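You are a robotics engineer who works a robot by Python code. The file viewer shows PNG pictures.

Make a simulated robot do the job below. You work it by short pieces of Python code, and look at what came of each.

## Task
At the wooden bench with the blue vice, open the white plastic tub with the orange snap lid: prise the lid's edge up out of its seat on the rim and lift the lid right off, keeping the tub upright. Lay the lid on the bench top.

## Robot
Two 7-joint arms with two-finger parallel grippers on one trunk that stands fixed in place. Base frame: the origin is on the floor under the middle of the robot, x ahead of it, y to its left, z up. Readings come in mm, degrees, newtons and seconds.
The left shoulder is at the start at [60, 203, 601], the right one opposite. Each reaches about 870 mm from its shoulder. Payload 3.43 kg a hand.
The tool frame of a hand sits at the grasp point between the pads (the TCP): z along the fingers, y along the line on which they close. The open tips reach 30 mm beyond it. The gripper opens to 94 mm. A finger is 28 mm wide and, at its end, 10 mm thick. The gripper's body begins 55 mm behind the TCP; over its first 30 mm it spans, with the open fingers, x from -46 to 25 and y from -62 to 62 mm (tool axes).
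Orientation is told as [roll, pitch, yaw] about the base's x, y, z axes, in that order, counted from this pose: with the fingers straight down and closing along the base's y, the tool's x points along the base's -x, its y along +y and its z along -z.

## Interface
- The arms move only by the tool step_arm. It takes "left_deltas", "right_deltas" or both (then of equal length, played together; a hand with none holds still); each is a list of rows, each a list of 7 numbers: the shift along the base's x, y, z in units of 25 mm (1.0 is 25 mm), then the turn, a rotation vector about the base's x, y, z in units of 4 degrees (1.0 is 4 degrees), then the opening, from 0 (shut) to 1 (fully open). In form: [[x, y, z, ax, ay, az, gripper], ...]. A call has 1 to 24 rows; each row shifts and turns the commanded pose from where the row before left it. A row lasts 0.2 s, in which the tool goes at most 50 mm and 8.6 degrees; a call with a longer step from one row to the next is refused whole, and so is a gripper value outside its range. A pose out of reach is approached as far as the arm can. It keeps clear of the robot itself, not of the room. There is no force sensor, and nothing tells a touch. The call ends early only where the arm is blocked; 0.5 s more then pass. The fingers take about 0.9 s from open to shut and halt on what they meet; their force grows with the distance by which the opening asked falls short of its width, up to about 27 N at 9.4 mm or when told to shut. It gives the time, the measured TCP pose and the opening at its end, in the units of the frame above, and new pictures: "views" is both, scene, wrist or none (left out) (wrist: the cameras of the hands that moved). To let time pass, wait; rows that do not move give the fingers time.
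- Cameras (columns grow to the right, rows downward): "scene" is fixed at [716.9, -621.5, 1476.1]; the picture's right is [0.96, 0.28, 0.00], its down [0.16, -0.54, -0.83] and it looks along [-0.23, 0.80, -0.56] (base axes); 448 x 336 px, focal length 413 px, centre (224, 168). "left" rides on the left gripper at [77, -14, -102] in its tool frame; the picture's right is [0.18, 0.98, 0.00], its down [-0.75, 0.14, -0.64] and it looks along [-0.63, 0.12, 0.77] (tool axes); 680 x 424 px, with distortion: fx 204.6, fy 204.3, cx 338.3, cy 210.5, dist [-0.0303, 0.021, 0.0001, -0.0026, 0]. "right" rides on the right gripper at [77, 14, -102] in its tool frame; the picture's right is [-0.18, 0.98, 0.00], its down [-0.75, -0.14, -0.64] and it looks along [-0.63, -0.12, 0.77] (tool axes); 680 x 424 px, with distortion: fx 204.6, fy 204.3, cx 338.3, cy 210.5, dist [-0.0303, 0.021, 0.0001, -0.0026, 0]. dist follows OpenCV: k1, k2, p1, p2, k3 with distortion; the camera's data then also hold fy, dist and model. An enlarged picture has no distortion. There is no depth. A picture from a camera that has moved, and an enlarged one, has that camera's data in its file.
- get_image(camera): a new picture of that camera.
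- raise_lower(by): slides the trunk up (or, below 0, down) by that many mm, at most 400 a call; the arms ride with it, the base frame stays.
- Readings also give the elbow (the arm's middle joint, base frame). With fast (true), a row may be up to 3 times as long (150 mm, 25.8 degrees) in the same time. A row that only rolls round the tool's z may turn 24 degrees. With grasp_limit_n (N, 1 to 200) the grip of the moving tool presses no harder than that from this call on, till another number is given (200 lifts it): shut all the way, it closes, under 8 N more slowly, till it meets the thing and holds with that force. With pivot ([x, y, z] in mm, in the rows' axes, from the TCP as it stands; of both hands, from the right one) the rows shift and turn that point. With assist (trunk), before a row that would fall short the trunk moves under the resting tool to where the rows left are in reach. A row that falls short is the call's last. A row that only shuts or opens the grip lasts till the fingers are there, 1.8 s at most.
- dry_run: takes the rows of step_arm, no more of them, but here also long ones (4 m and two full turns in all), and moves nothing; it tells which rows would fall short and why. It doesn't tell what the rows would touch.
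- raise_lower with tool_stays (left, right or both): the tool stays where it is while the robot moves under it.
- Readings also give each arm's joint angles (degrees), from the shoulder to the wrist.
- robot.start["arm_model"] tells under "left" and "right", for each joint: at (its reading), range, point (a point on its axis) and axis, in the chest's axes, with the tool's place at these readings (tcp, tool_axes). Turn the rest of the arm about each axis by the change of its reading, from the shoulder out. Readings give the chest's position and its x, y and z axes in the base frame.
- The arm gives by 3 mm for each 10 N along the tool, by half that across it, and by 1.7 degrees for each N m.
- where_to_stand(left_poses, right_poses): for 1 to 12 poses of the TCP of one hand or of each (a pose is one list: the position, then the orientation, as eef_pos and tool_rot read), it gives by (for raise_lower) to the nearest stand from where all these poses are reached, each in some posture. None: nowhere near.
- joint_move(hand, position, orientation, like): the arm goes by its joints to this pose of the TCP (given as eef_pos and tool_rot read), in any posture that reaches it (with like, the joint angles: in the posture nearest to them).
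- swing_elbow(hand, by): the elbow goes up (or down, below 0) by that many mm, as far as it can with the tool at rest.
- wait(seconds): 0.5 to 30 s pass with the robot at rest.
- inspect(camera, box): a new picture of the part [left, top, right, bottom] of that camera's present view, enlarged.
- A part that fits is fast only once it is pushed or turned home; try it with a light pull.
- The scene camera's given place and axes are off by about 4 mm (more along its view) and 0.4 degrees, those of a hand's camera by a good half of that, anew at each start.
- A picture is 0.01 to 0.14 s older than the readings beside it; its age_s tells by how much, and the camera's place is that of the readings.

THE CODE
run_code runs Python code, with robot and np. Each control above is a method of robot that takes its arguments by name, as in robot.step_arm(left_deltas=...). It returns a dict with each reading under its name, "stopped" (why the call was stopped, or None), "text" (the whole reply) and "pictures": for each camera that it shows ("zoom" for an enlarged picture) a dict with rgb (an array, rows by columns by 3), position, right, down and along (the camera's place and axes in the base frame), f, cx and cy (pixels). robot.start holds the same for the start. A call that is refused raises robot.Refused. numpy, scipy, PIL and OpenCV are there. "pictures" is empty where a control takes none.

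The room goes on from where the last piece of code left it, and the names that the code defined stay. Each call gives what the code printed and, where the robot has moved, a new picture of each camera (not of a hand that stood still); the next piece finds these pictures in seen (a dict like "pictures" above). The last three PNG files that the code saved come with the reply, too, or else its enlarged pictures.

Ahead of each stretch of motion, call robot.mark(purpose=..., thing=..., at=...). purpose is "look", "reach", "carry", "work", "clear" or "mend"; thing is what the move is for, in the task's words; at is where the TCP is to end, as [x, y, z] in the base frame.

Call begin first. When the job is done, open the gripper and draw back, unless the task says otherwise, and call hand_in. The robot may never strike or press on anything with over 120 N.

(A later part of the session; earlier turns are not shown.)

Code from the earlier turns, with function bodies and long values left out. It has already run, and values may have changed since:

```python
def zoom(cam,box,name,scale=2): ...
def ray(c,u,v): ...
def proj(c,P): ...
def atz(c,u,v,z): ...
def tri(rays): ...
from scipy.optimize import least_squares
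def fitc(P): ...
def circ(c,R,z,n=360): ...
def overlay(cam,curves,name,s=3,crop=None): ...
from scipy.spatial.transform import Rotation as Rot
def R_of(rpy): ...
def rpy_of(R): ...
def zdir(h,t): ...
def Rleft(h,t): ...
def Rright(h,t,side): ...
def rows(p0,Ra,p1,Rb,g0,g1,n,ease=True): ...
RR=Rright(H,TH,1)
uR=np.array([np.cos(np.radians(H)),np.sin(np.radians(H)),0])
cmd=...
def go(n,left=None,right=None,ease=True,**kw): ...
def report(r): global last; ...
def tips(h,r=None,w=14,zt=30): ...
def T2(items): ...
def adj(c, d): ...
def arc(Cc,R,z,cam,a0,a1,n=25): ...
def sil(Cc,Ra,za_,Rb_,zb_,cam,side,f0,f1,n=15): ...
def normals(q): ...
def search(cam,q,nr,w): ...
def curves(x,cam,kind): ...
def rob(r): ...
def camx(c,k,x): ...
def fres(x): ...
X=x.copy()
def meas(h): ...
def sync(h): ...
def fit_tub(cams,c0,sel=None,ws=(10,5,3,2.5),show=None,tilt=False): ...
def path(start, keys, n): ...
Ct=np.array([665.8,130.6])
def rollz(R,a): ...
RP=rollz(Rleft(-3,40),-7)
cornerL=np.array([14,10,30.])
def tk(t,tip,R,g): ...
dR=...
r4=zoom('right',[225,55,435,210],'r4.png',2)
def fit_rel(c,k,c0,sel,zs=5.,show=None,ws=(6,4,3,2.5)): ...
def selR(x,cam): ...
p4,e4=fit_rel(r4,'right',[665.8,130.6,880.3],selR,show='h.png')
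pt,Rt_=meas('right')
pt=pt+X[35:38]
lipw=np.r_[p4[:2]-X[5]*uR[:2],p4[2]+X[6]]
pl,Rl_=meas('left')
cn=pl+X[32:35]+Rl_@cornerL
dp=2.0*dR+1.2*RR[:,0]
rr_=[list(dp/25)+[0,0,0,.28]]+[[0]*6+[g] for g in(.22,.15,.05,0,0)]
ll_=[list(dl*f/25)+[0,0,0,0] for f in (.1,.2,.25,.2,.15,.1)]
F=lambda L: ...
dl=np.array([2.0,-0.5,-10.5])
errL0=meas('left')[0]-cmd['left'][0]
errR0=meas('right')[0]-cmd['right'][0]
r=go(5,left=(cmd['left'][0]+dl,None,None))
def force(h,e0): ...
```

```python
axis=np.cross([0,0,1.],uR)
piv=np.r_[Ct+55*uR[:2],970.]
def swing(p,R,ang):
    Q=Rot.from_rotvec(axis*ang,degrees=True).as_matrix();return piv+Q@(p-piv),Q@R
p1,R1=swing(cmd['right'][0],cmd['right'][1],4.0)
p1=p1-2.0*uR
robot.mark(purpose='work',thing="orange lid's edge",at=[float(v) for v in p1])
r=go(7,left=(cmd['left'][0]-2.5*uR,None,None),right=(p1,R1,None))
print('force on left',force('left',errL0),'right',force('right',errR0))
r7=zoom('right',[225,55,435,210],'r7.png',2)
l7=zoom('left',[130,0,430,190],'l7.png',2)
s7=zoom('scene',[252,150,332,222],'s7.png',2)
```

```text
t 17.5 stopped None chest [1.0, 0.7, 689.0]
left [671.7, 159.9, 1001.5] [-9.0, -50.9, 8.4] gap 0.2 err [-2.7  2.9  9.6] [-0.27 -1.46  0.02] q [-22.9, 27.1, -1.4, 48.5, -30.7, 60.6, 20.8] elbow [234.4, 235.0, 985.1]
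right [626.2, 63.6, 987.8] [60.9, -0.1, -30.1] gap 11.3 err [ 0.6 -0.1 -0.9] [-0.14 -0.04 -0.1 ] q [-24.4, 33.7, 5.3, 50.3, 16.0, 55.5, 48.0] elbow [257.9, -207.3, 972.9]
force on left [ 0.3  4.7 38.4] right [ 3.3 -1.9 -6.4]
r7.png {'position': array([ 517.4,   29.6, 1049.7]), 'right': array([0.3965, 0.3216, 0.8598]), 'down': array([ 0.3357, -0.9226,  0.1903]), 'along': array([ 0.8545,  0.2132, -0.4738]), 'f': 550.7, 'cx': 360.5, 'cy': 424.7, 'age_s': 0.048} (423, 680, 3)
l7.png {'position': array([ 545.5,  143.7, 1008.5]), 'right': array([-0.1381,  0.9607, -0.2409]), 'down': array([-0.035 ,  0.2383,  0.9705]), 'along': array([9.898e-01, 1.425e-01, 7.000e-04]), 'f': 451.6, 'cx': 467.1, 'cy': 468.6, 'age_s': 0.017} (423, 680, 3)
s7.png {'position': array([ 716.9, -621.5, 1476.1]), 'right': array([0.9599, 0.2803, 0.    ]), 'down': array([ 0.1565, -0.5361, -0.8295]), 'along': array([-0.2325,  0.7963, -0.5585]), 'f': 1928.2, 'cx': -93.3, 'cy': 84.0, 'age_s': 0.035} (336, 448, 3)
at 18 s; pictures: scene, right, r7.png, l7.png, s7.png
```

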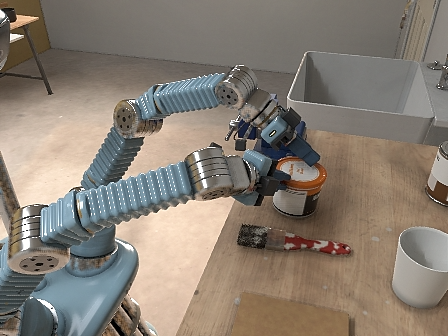

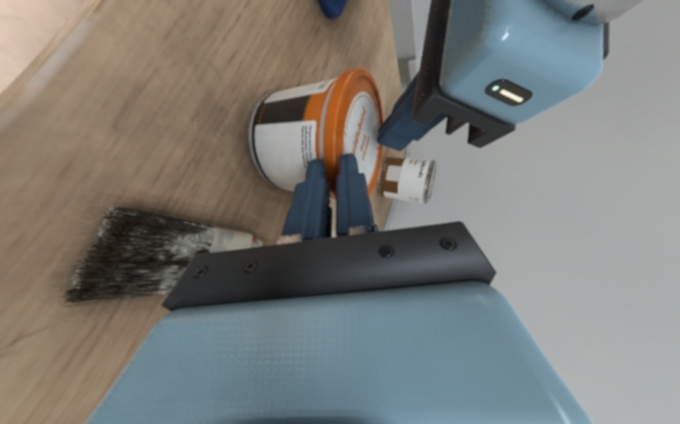

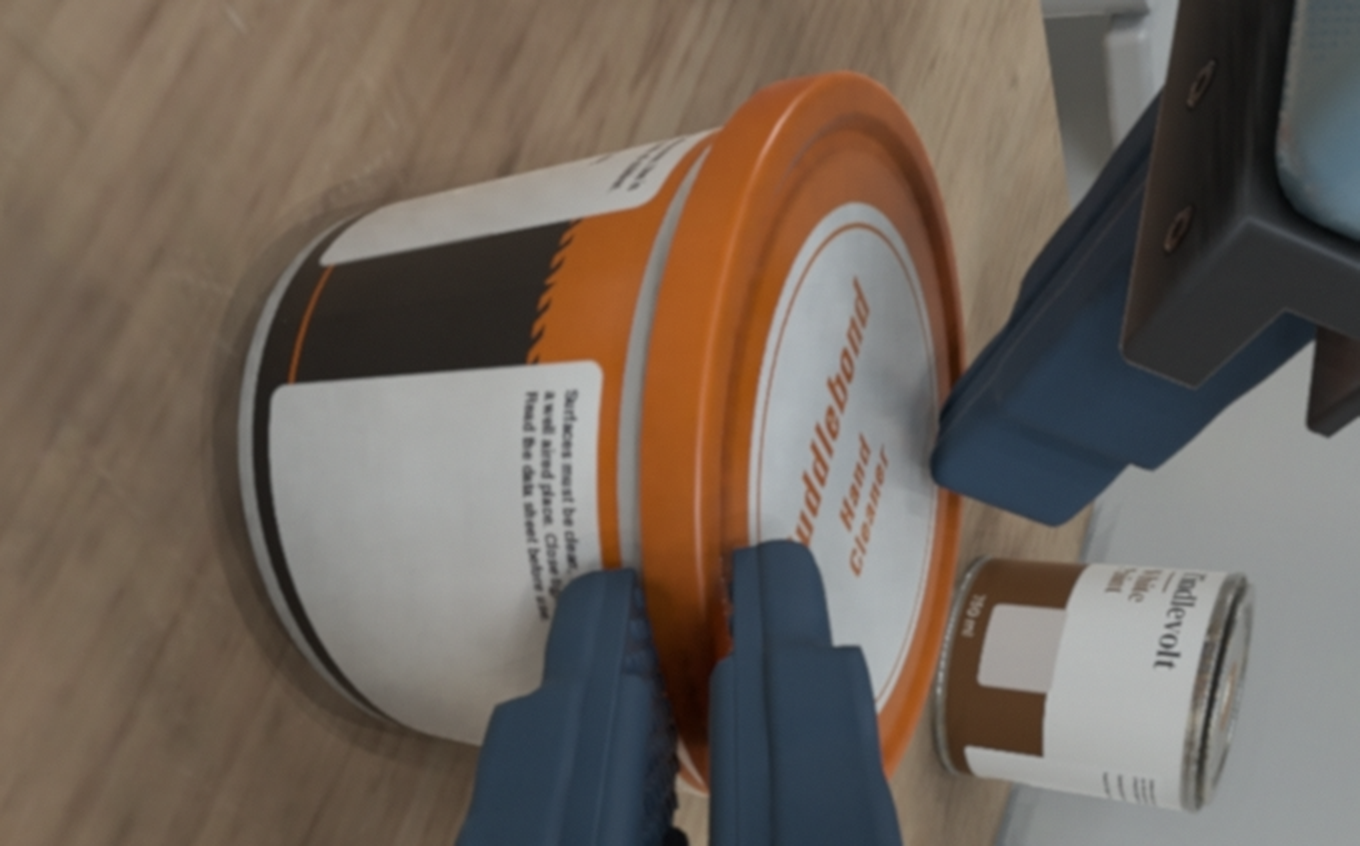

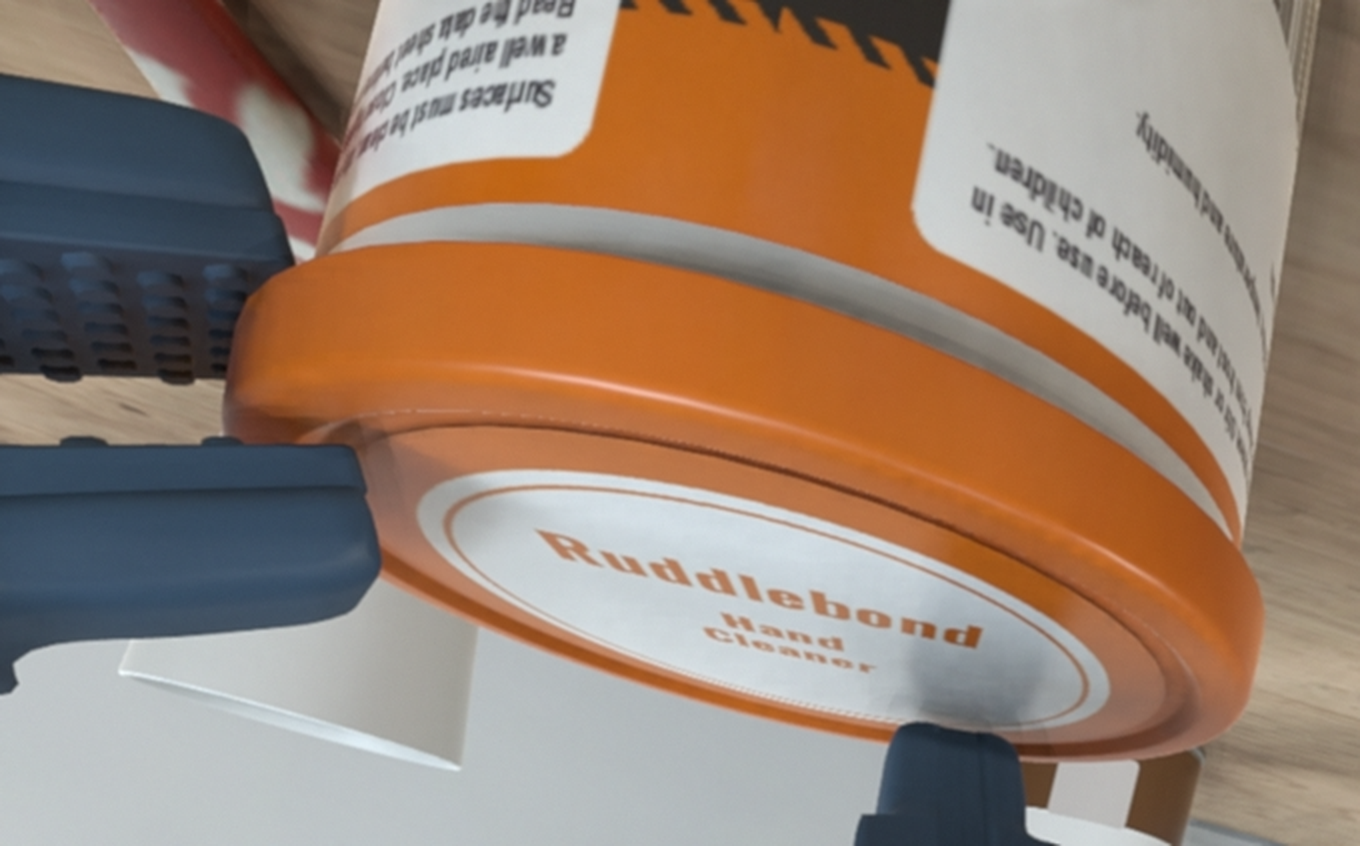

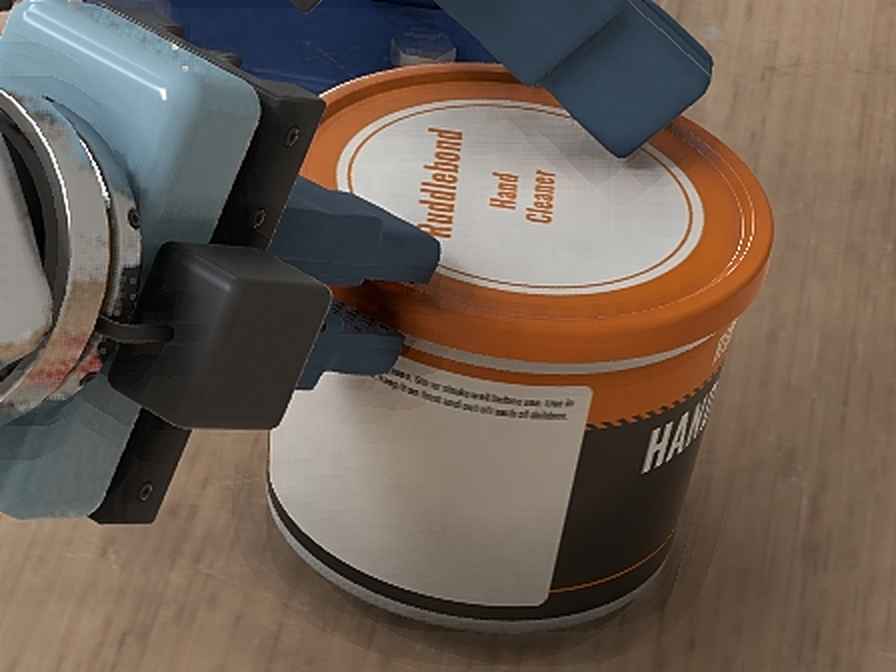

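```python
from scipy.spatial import cKDTree
def box(x0,x1,y0,y1,z0,z1,st=4.):
    g=[np.linspace(a,b,max(2,int(abs(b-a)/st)+1)) for a,b in((x0,x1),(y0,y1),(z0,z1))]
    P=np.stack(np.meshgrid(*g,indexing='ij'),-1)
    m=np.zeros(P.shape[:3],bool);m[[0,-1]]=m[:,[0,-1]]=m[:,:,[0,-1]]=True
    return P[m]
def hand(gap,h):
    g=gap/2;f=[]
    for s in(1,-1): f+=[box(-14,14,s*g,s*(g+10),5,30,2),box(-16,16,s*g,s*(g+15),-55,5,3)]
    cy=-14 if h=='left' else 14
    b=[box(-25,25,-55,55,-85,-55),box(-30,30,-52,52,-125,-85),box(-50,-25,-20,20,-120,-65),box(-38,38,-38,38,-165,-125),box(-50,50,-50,50,-250,-165,8),box(62,105,cy-24,cy+24,-135,-92)]
    return np.vstack(f),np.vstack(b)
def world(P,p,R): return p+P@R.T
def tubclear(P,Cc):
    rr=np.hypot(*(P[:,:2]-Cc).T);zz=P[:,2]
    wall=np.maximum(rr-(48.9+.0635*(zz-880.3)),zz-971.0)
    rim=np.hypot(np.maximum(np.maximum(rr-57.9,52-rr),0),np.maximum(np.maximum(zz-973,963.7-zz),0))
    return np.minimum(wall,rim)
Ct2=Ct-5*uR[:2]
pRl,RRl=swing(cmd['right'][0]+2.0*uR,cmd['right'][1],-4.0); pRl=pRl-5*uR
fR,bR=hand(11.5,'right');treeR=cKDTree(world(np.vstack([fR,bR]),pRl,RRl))
def clamp_pose(Cc,h,t,hB,azB,gap=94):
    rho=np.degrees(np.arcsin((971.0-880.3-hB)/gap/np.cos(np.radians(t))))
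    R=rollz(Rleft(h,t),rho)
    rB=48.9+.0635*hB
    B=np.r_[Cc+rB*np.array([np.cos(np.radians(azB)),np.sin(np.radians(azB))]),880.3+hB]
    p=B-R@np.array([14,-gap/2,30]);A=p+R@np.array([14,gap/2,30])
    return p,R,A,B,rho
for h,t,hB,az in((-8,22,32,245),(-10,18,32,243),(-12,15,34,242),(-10,18,28,243),(-14,15,30,240)):
    p,R,A,B,rho=clamp_pose(Ct2,h,t,hB,az);f,b=hand(94,'left');Wf,Wb=world(f,p,R),world(b,p,R)
    print(h,t,hB,az,'rho',round(rho,1),'y',R[:,1].round(2),'A',A.round(1),'u,v',((A[:2]-Ct2)@uR[:2]).round(1),((A[:2]-Ct2)@axis[:2]).round(1),'to right',treeR.query(Wf)[0].min().round(1),treeR.query(Wb)[0].min().round(1),'tub',tubclear(Wf,Ct2).min().round(1),tubclear(Wb,Ct2).min().round(1),'minz',Wf[:,2].min().round(),Wb[Wb[:,0]>520,2].min().round(),'ymax',Wb[:,1].max().round())
```

```text
-8 22 32 245 rho 42.3 y [0.35 0.7  0.62] A [674.9 145.6 971. ] u,v 22.6 -0.4 to right 8.9 24.2 tub -0.0 19.7 minz 906.0 909.0 ymax 209.0
-10 18 32 243 rho 41.0 y [0.33 0.71 0.62] A [671.3 147.4 971. ] u,v 22.3 3.7 to right 12.6 37.8 tub 0.0 22.6 minz 906.0 895.0 ymax 220.0
-12 15 34 242 rho 38.6 y [0.32 0.73 0.6 ] A [669.5 149.8 971. ] u,v 23.5 6.5 to right 12.9 43.7 tub -0.0 24.5 minz 908.0 883.0 ymax 232.0
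-10 18 28 243 rho 44.5 y [0.34 0.66 0.67] A [672.  143.6 971. ] u,v 19.3 1.1 to right 17.4 37.4 tub -0.0 21.7 minz 902.0 890.0 ymax 218.0
-14 15 30 240 rho 42.0 y [0.35 0.68 0.65] A [670.6 146.2 971. ] u,v 20.9 3.6 to right 18.4 47.3 tub 0.0 23.7 minz 904.0 882.0 ymax 239.0
at 18 s; pictures: none, as the robot has not moved
```

```python
pC,RC,A_,B_,rho=clamp_pose(Ct2,-10,19,31,243)
zC=RC[:,2]
preC=pC-14*zC+np.array([0,-1.5,1.5])
pl,Rl_=meas('left')
def pr_path(ps,Cc=Ct2,tree=None):
    for p,R,g in ps:
        f,b=hand(g*94,'left');Wf,Wb=world(f,p,R),world(b,p,R)
        print(p.round(),round(g,2),'right',(tree or treeR).query(Wf)[0].min().round(1),(tree or treeR).query(Wb)[0].min().round(1),'tub',tubclear(Wf,Cc).min().round(1),tubclear(Wb,Cc).min().round(1),'ymax',Wb[:,1].max().round())
keys=[(.13,pl+[-6,-1,11],rollz(RP,2),0.0),
      tk(.36,[640,153,1004],rollz(Rleft(-5,32),10),.22),
      tk(.58,[592,138,997],rollz(Rleft(-7,25),28),.66),
      (.8,pC-55*zC+np.array([0,2,4]),rollz(RC,-2),1.0),
      (1,preC,RC,1.0)]
rwL,ps=path(cmd['left'],keys,19)
pr_path(ps)
rwR=rows(cmd['right'][0],cmd['right'][1],pRl,RRl,0,0,4)+[[0]*7]*15
print(np.abs(np.array(rwL)[:,3:6]).max(),robot.dry_run(left_deltas=rwL,right_deltas=F(rwR))['text'])
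```

```text
[674. 157. 992.] 0.0 right 50.8 28.3 tub -9.8 33.2 ymax 221.0
[673. 158. 998.] 0.0 right 52.9 32.6 tub -4.2 38.8 ymax 222.0
[ 671.  158. 1004.] 0.0 right 55.3 38.0 tub 2.5 45.4 ymax 222.0
[ 667.  159. 1011.] 0.0 right 57.0 43.5 tub 9.2 51.0 ymax 222.0
[ 660.  159. 1016.] 0.01 right 56.4 48.4 tub 14.8 56.4 ymax 221.0
[ 650.  159. 1019.] 0.05 right 52.5 53.6 tub 18.7 61.6 ymax 222.0
[ 636.  158. 1020.] 0.11 right 47.8 55.8 tub 19.9 58.0 ymax 227.0
[ 620.  156. 1020.] 0.19 right 42.5 53.7 tub 18.9 52.3 ymax 232.0
[ 602.  153. 1019.] 0.29 right 36.7 55.9 tub 15.1 61.1 ymax 236.0
[ 585.  150. 1017.] 0.42 right 35.2 44.9 tub 11.6 70.5 ymax 237.0
[ 571.  145. 1014.] 0.57 right 33.7 38.8 tub 18.0 78.1 ymax 238.0
[ 564.  140. 1008.] 0.69 right 36.7 39.3 tub 26.1 81.1 ymax 237.0
[ 563.  133. 1001.] 0.82 right 34.6 40.3 tub 27.0 79.6 ymax 235.0
[568. 127. 993.] 0.93 right 28.1 37.3 tub 25.1 74.3 ymax 233.0
[575. 121. 985.] 0.99 right 20.1 35.8 tub 20.0 67.1 ymax 231.0
[584. 117. 979.] 1.0 right 13.4 35.3 tub 16.8 58.8 ymax 229.0
[594. 114. 975.] 1.0 right 12.8 34.9 tub 14.1 51.2 ymax 226.0
[603. 112. 971.] 1.0 right 13.3 34.3 tub 10.9 43.7 ymax 224.0
[610. 111. 969.] 1.0 right 12.2 33.7 tub 8.3 37.3 ymax 222.0
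[617. 109. 967.] 1.0 right 11.5 33.9 tub 6.1 32.3 ymax 220.0
1.116595161192473 every row is in reach
at 18 s; pictures: scene
```

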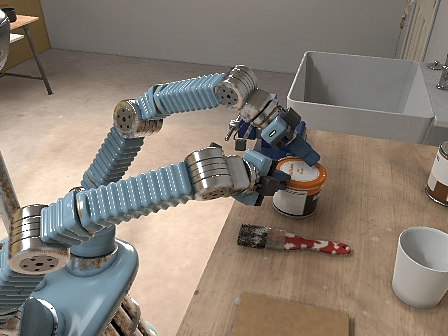

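```python
off=np.array([0,1.5,1.3])
keys[3]=(.8,keys[3][1]-off,keys[3][2],1.0);keys[4]=(1,preC-off,RC,1.0)
rwL,ps=path(cmd['left'],keys,19)
robot.mark(purpose='mend',thing='white plastic tub',at=[float(v) for v in preC])
r=robot.step_arm(left_deltas=rwL,right_deltas=F(rwR))
cmd['left']=[preC-off,RC,1.0];cmd['right']=[pRl,RRl,0.];report(r)
r8=zoom('right',[215,55,435,210],'r8.png',2)
l8=zoom('left',[220,60,470,255],'l8.png',2)
s8=zoom('scene',[245,145,335,222],'s8.png',2)
```

```text
t 21.7 stopped None chest [1.2, 0.5, 689.0]
left [616.9, 109.0, 966.2] [62.9, -44.7, -80.7] gap 93.3 err [-0.2  1.2  0.7] [-0.23 -0.07 -0.42] q [-25.8, 8.2, -0.4, 93.9, -63.8, 23.2, 7.0] elbow [135.3, 282.7, 1016.0]
right [622.8, 58.3, 979.9] [65.4, -0.1, -30.0] gap 10.9 err [-0.8 -2.   0.4] [ 0.3  -0.29  0.  ] q [-20.7, 29.9, 8.5, 59.8, 20.8, 47.4, 42.3] elbow [248.3, -228.8, 979.9]
r8.png {'position': array([ 513.3,   20.9, 1034.7]), 'right': array([0.3617, 0.262 , 0.8947]), 'down': array([ 0.3304, -0.9335,  0.1398]), 'along': array([ 0.8718,  0.2451, -0.4242]), 'f': 550.7, 'cx': 374.1, 'cy': 424.7, 'age_s': 0.05} (423, 680, 3)
l8.png {'position': array([508.2, 171.6, 935.7]), 'right': array([0.3219, 0.807 , 0.4952]), 'down': array([-0.4622, -0.3225,  0.826 ]), 'along': array([ 0.8263, -0.4947,  0.2692]), 'f': 437.8, 'cx': 323.6, 'cy': 326.7, 'age_s': 0.02} (423, 680, 3)
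s8.png {'position': array([ 716.9, -621.5, 1476.1]), 'right': array([0.9599, 0.2803, 0.    ]), 'down': array([ 0.1565, -0.5361, -0.8295]), 'along': array([-0.2325,  0.7963, -0.5585]), 'f': 1803.0, 'cx': -64.0, 'cy': 100.4, 'age_s': 0.038} (336, 448, 3)
at 22 s; pictures: scene, right, left, r8.png, l8.png, s8.png
```

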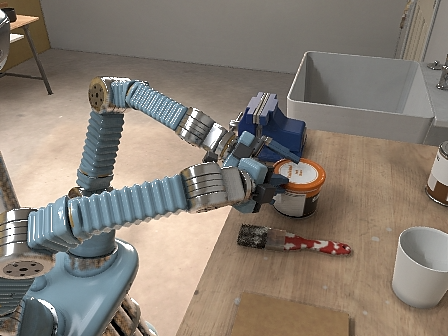

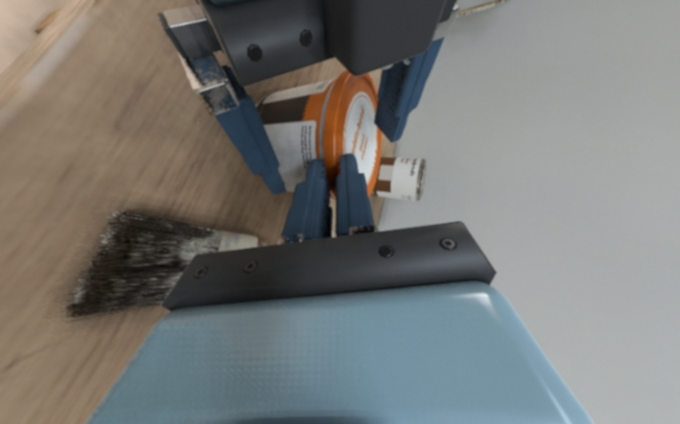

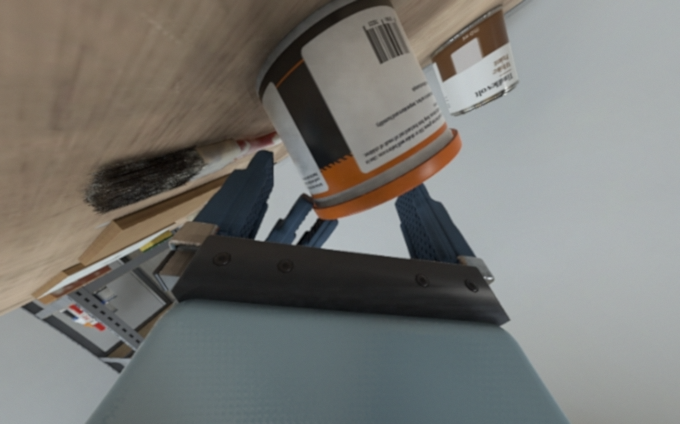

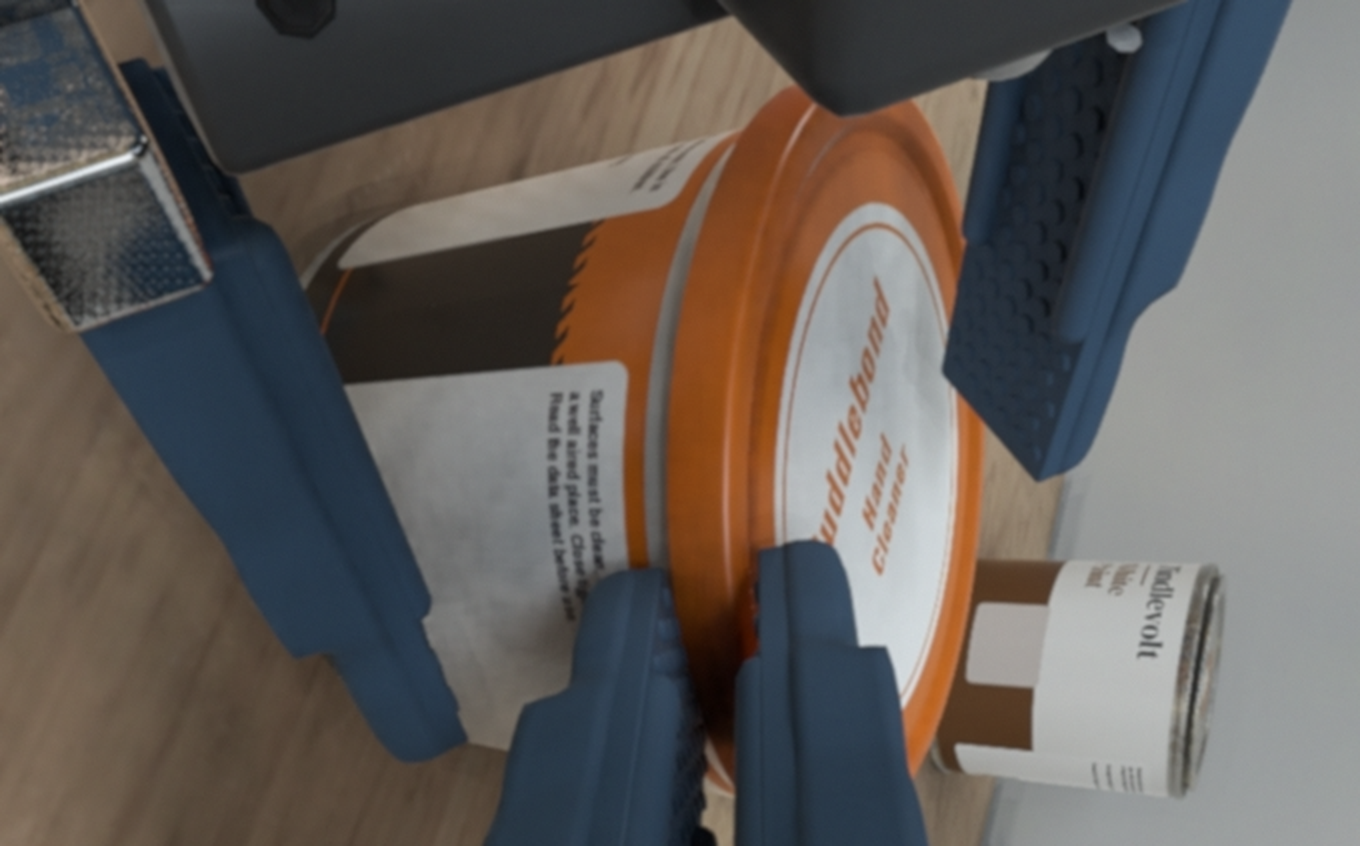

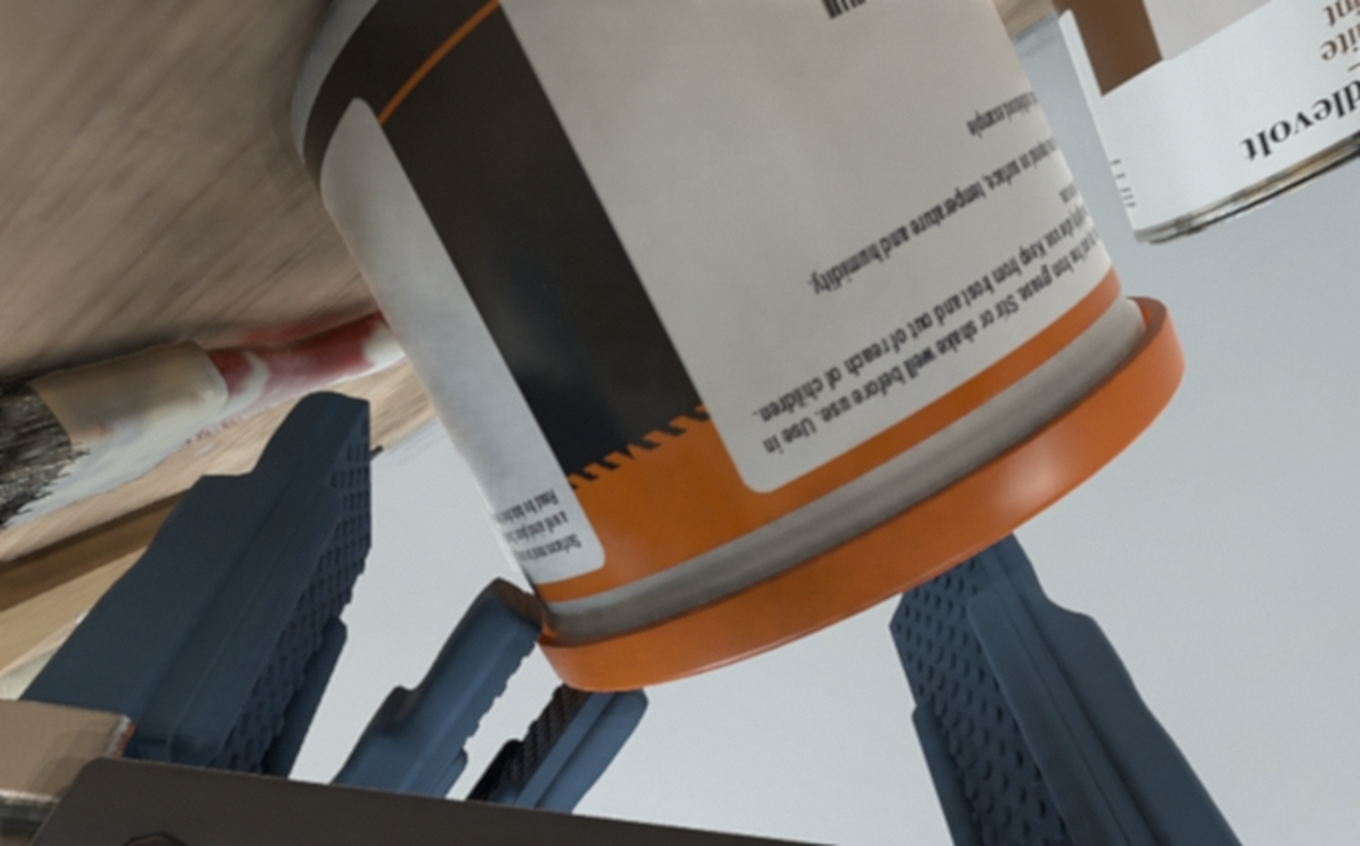

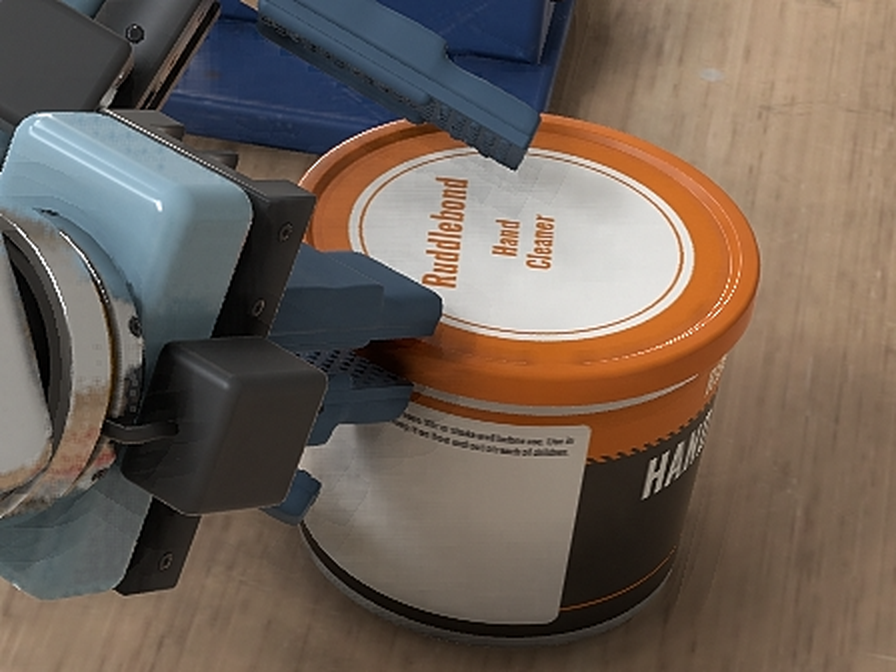

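```python
l9=zoom('left',[240,0,480,230],'l9.png',2)
def selL(x,cam):
    cx,cy,z0,Rb,Rt,Rl,h1,h2,Rl2,Rw,hw=x[:11];Cc=np.array([cx,cy])
    return [arc(Cc,Rl2,z0+h2,cam,-55,45),arc(Cc,Rl,z0+h1,cam,-55,55),sil(Cc,Rb,z0,Rt,z0+h1,cam,1,.15,.8),sil(Cc,Rb,z0,Rt,z0+h1,cam,-1,.15,.85),arc(Cc,Rl,z0+h1,cam,-66,-80,5)]
p9,e9=fit_rel(l9,'left',[662.8,125.5,880.3],selL,show='h.png',ws=(8,5,3,2.5));print(p9,e9)
pS,eS=fit_tub({'scene':s8},[662.8,125.5,880.3],sel={'scene':[2,3]},ws=(4,3)) if False else (None,None)
pl,Rl_=meas('left')
for nm,sy in(('A',1),('B',-1)):
    P=pl+X[32:35]+Rl_@np.array([14,sy*46.9,30]);print(nm,P.round(1),'r',np.hypot(*(P[:2]-p9[:2])).round(1),'h',(P[2]-p9[2]).round(1))
pC2,RC2,A2,B2,_=clamp_pose(p9[:2],-10,19,31,243)
pC2=pC2+[0,0,p9[2]-880.3]-X[32:35]
print(pC2,pC2-pl,Rot.from_matrix(RC2@Rl_.T).as_rotvec(degrees=True))
```

```text
l9.png {'position': array([508.2, 171.6, 935.7]), 'right': array([0.3219, 0.807 , 0.4952]), 'down': array([-0.4622, -0.3225,  0.826 ]), 'along': array([ 0.8263, -0.4947,  0.2692]), 'f': 372.6, 'cx': 298.5, 'cy': 387.2, 'age_s': 0.02} (423, 680, 3)
[663.89696378 127.39820469 877.46054313] 0.3347056420034026
A [659.8 146.6 976.4] r 19.6 h 99.0
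B [627.1  81.7 917.1] r 58.7 h 39.6
[630.49837198 109.16843153 957.76355691] [13.59837198  0.16843153 -8.43644309] [0.2279814  0.06756314 0.42321165]
at 22 s; pictures: l9.png, h.png
```

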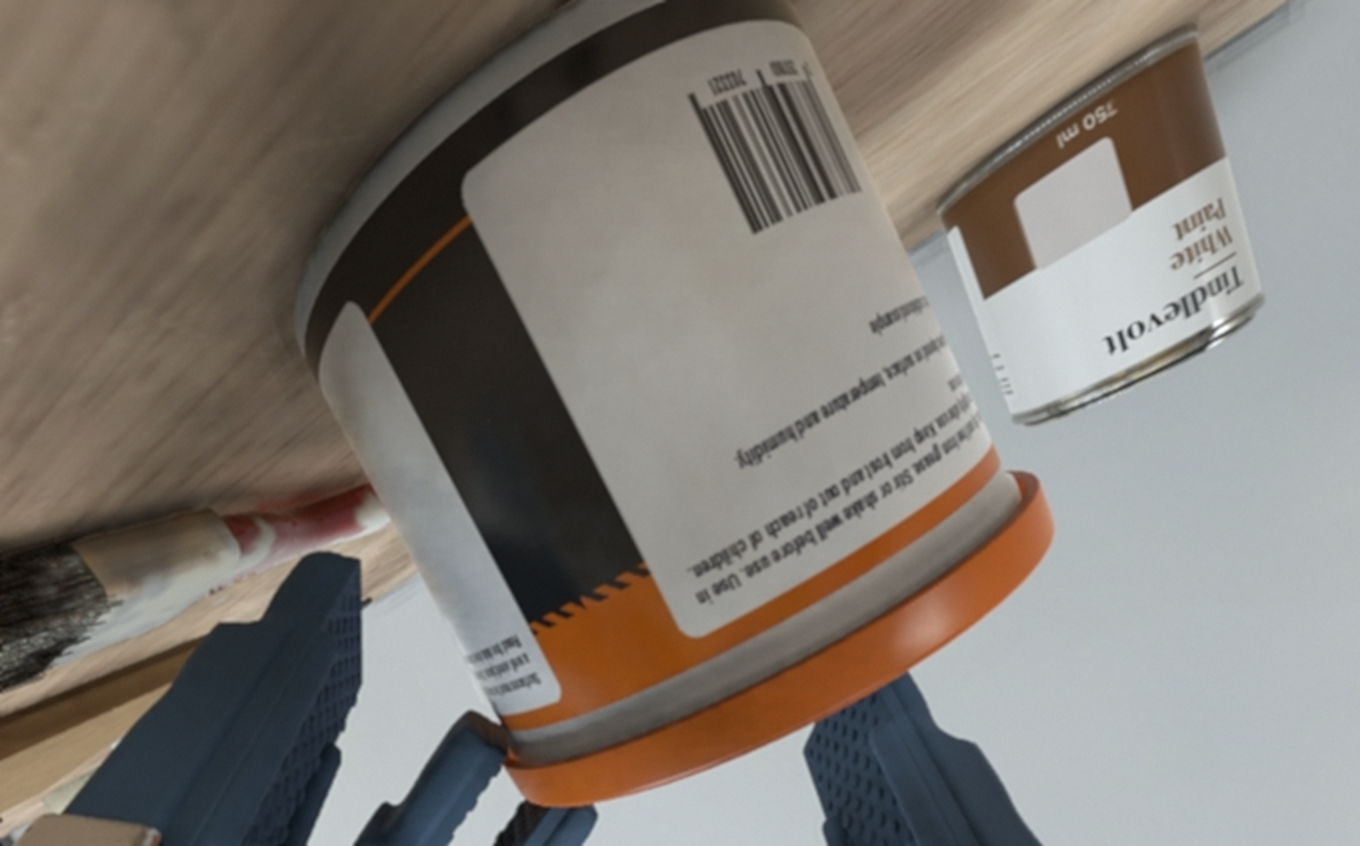

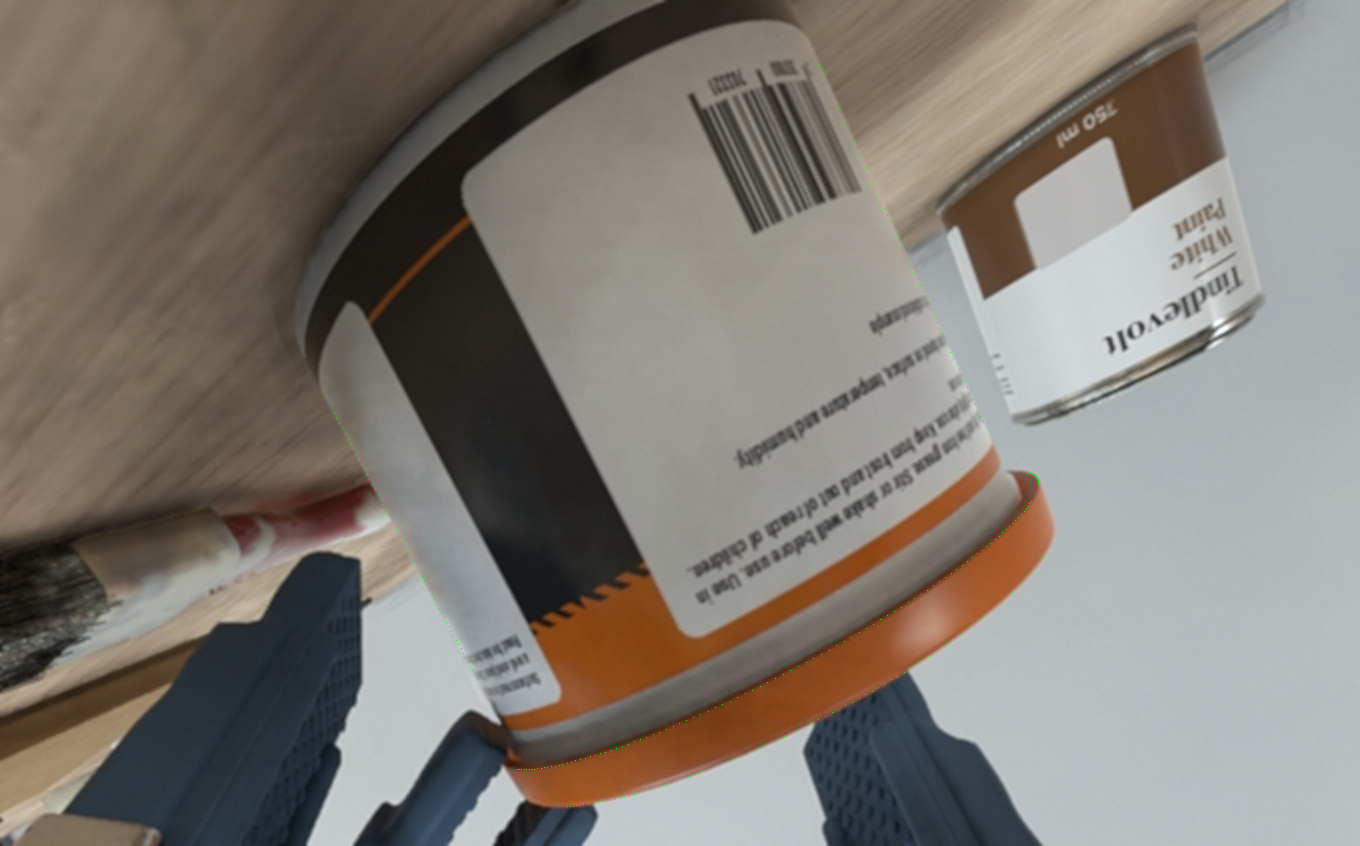

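```python
zz=np.array([0,0,1.])
def give(R,loads):
    # loads: (point in tool frame, force on the thing in base axes) -> command offset
    Fs=sum(f for _,f in loads);M=sum(np.cross(R@np.array(p,float),f) for p,f in loads)/1000
    return R@(np.array([.15,.15,.3])*(R.T@Fs)),1.7*M
Apt,Bpt=(14,47,30),(14,-47,30)
def offs(base,loads):
    d,w=give(base[1],loads);return base[0]+d,Rot.from_rotvec(w,degrees=True).as_matrix()@base[1]
baseL=(cmd['left'][0]+(pC2-pl)+[0,0,0.5],RC2@Rl_.T@cmd['left'][1])
errL0=pl-cmd['left'][0];errR0=meas('right')[0]-cmd['right'][0]
baseR=(cmd['right'][0].copy(),cmd['right'][1].copy())
p1,R1=offs(baseL,[(Apt,-30*zz-3*uR),(Bpt,4*uR)])
print(p1-baseL[0],Rot.from_matrix(R1@baseL[1].T).as_rotvec(degrees=True))
rw=rows(cmd['left'][0],cmd['left'][1],baseL[0],baseL[1],1,1,4)+rows(baseL[0],baseL[1],p1,R1,1,1,3,ease=False)
robot.mark(purpose='work',thing='white plastic tub, held down',at=[float(v) for v in pC2])
r=robot.step_arm(left_deltas=F(rw));cmd['left']=[p1,R1,1.];report(r)
print('force on left',force('left',errL0),'right',force('right',errR0))
l10=zoom('left',[230,0,480,230],'l10.png',2)
r10=zoom('right',[215,55,435,210],'r10.png',2)
s10=zoom('scene',[245,145,335,222],'s10.png',2)
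```

```text
[ 1.49389354 -0.10761755 -4.99831886] [-1.58498877  1.95449373  0.06301982]
t 23.4 stopped None chest [0.2, 0.4, 689.2]
left [628.2, 109.4, 962.1] [62.2, -45.2, -79.5] gap 94.0 err [-4.   1.5  9.6] [ 0.55 -1.7  -0.19] q [-25.4, 10.4, -0.8, 91.9, -63.8, 22.9, 7.9] elbow [149.7, 274.6, 1014.6]
right [623.1, 58.4, 979.9] [65.4, -0.2, -30.3] gap 10.9 err [-0.5 -1.9  0.4] [ 0.25 -0.37 -0.3 ] q [-20.8, 30.1, 8.4, 59.6, 20.6, 47.3, 42.5] elbow [247.2, -227.4, 977.9]
force on left [-5.2 -1.3 51.8] right [1.7 0.1 0.3]
l10.png {'position': array([519.3, 169.5, 933.6]), 'right': array([0.3118, 0.8185, 0.4825]), 'down': array([-0.4528, -0.3184,  0.8328]), 'along': array([ 0.8353, -0.4782,  0.2713]), 'f': 372.6, 'cx': 307.7, 'cy': 387.2, 'age_s': 0.047} (423, 680, 3)
r10.png {'position': array([ 513.6,   22.5, 1034.7]), 'right': array([0.3629, 0.2612, 0.8945]), 'down': array([ 0.3257, -0.9349,  0.1408]), 'along': array([ 0.873 ,  0.2403, -0.4243]), 'f': 550.7, 'cx': 374.1, 'cy': 424.7, 'age_s': 0.044} (423, 680, 3)
s10.png {'position': array([ 716.9, -621.5, 1476.1]), 'right': array([0.9599, 0.2803, 0.    ]), 'down': array([ 0.1565, -0.5361, -0.8295]), 'along': array([-0.2325,  0.7963, -0.5585]), 'f': 1803.0, 'cx': -64.0, 'cy': 100.4, 'age_s': 0.032} (336, 448, 3)
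at 23 s; pictures: scene, left, l10.png, r10.png, s10.png
```

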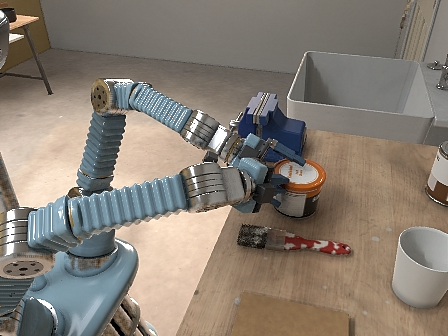

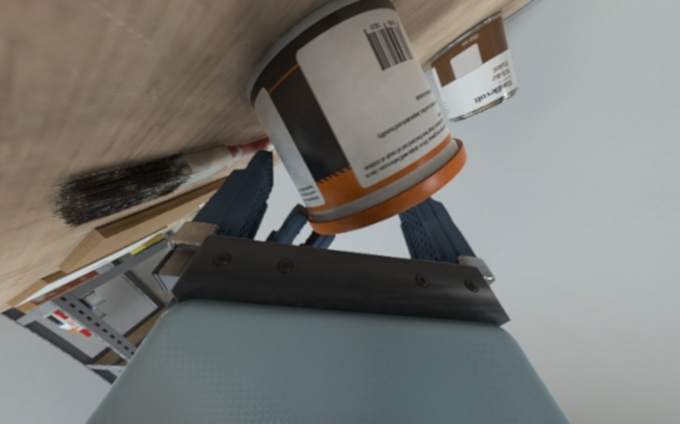

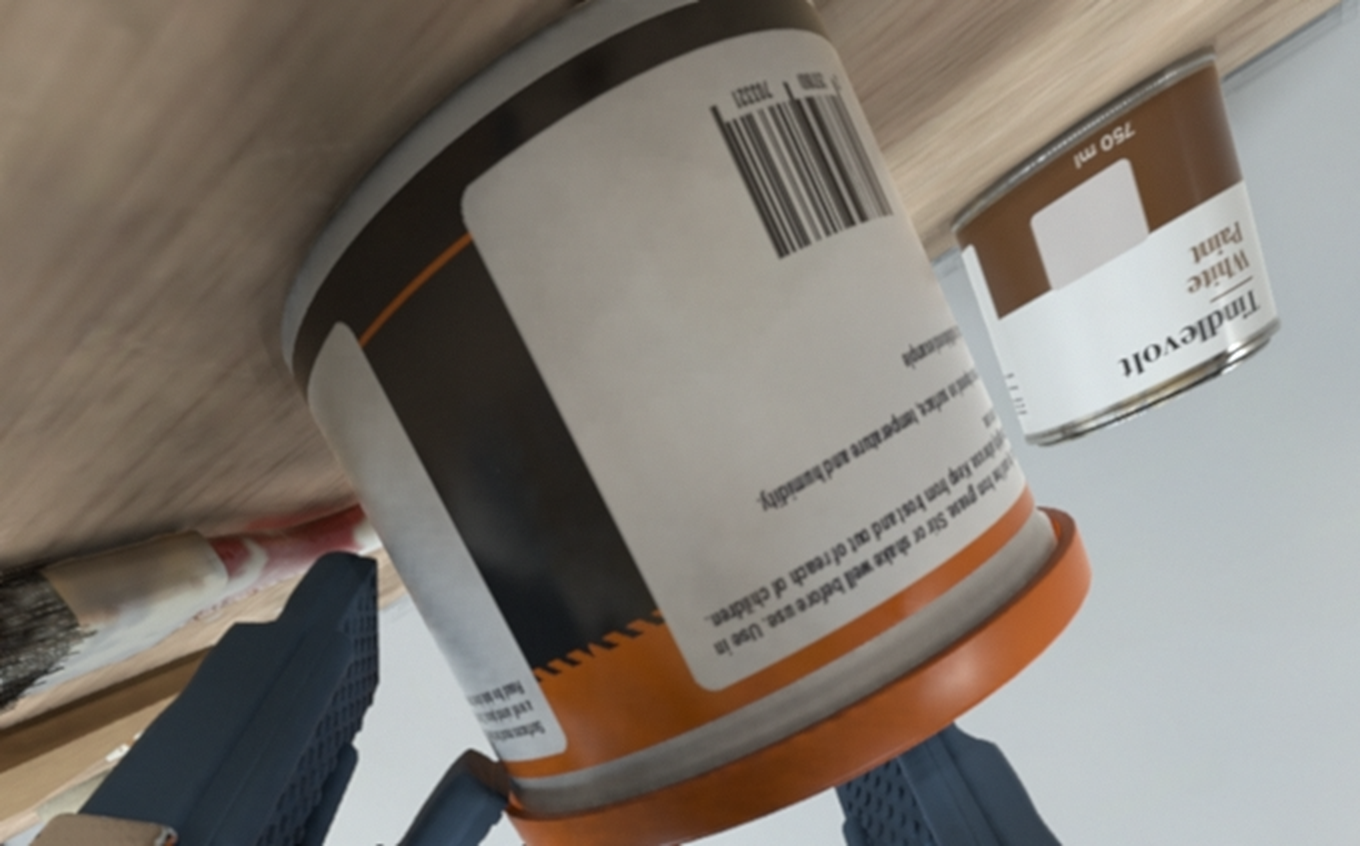

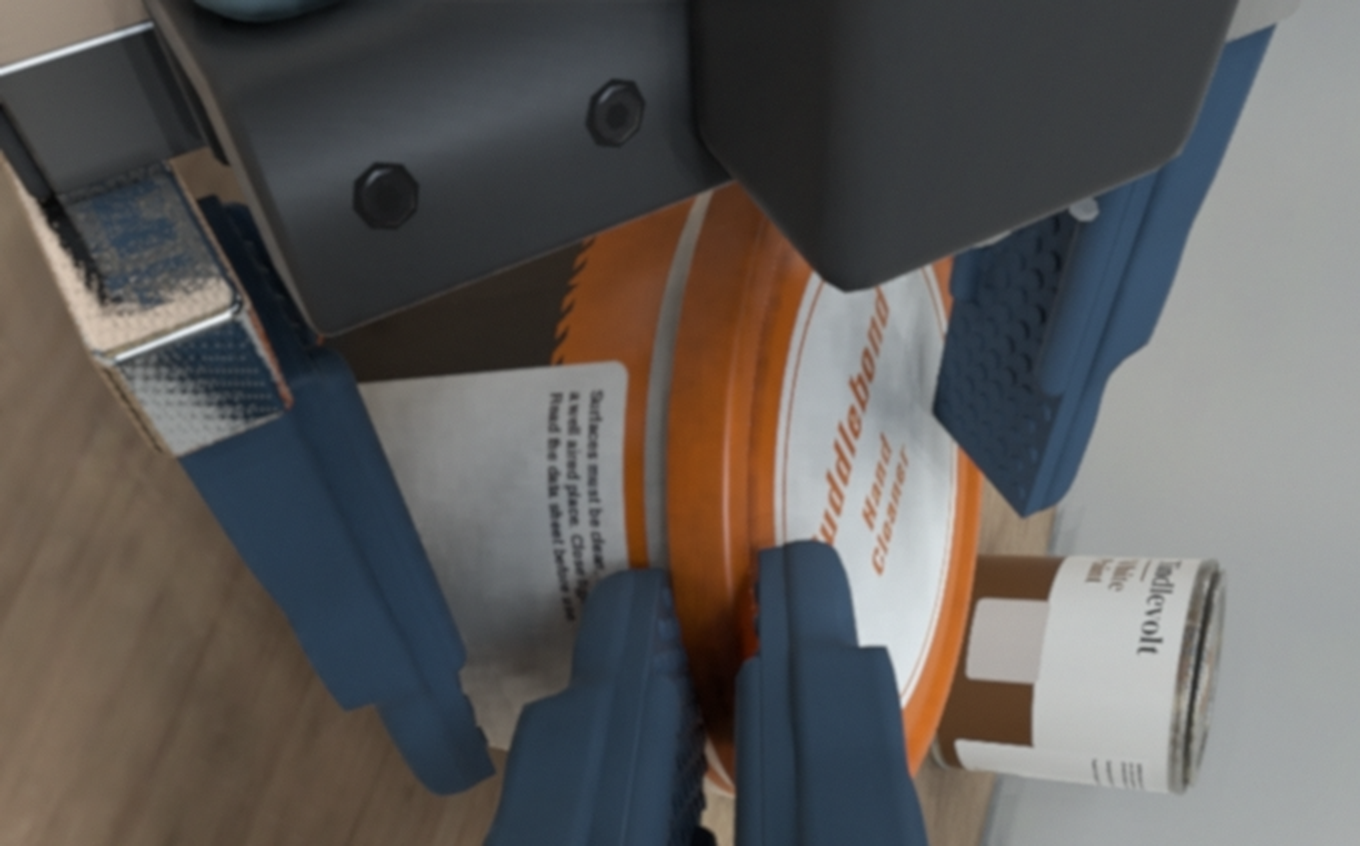

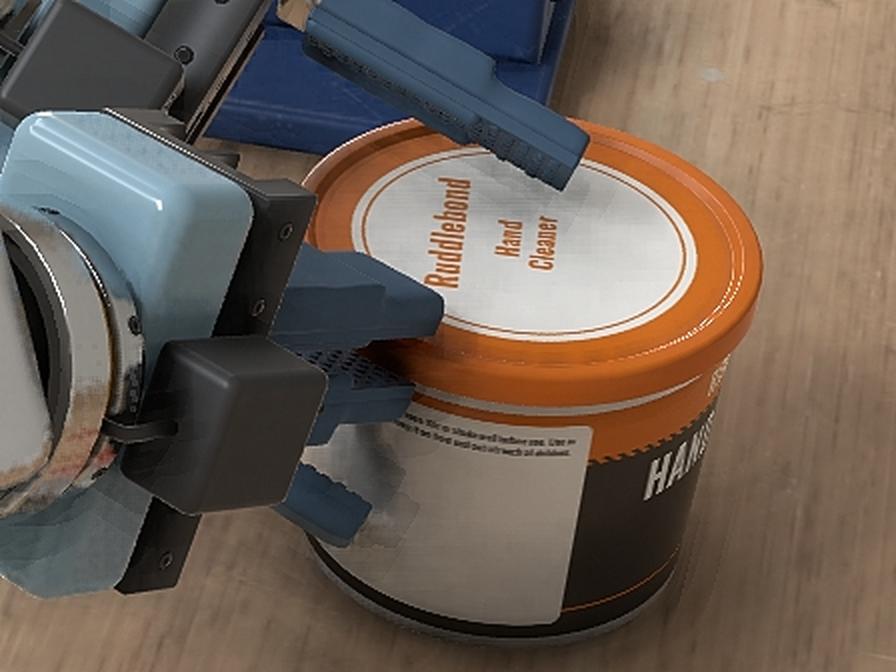

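```python
def selL(x,cam):
    cx,cy,z0,Rb,Rt,Rl,h1,h2,Rl2,Rw,hw=x[:11];Cc=np.array([cx,cy])
    return [arc(Cc,Rl2,z0+h2,cam,-55,15),arc(Cc,Rl,z0+h1,cam,-55,45),sil(Cc,Rb,z0,Rt,z0+h1,cam,1,.15,.8),sil(Cc,Rb,z0,Rt,z0+h1,cam,-1,.15,.85),arc(Cc,Rl,z0+h1,cam,-66,-80,5)]
p10,e10=fit_rel(l10,'left',[663.5,127,878.5],selL,show='h.png',ws=(8,5,3,2.5));print(p10,e10)
pl,Rl_=meas('left')
for nm,sy in(('A',1),('B',-1)):
    P=pl+X[32:35]+Rl_@np.array([14,sy*47,30]);h=P[2]-p10[2];d=P[:2]-p10[:2]
    print(nm,P.round(1),'r',np.hypot(*d).round(1),'az',np.degrees(np.arctan2(d[1],d[0])).round(),'h',h.round(1),'wall',round(48.9+.0635*h,1))
print(give(baseR[1],[((0,-5.7,26.5),25*zz-7*uR)]))
```

```text
[664.14501105 127.1605948  879.42299424] 0.2901433139164653
A [670.7 147.7 971.7] r 21.5 az 72.0 h 92.3 wall 54.8
B [638.4  81.7 913.1] r 52.3 az -120.0 h 33.7 wall 51.0
(array([-1.67439841, -2.90014312,  4.82194656]), array([ 6.26658013e-01, -3.61801173e-01,  2.41584530e-17]))
at 23 s; pictures: h.png
```

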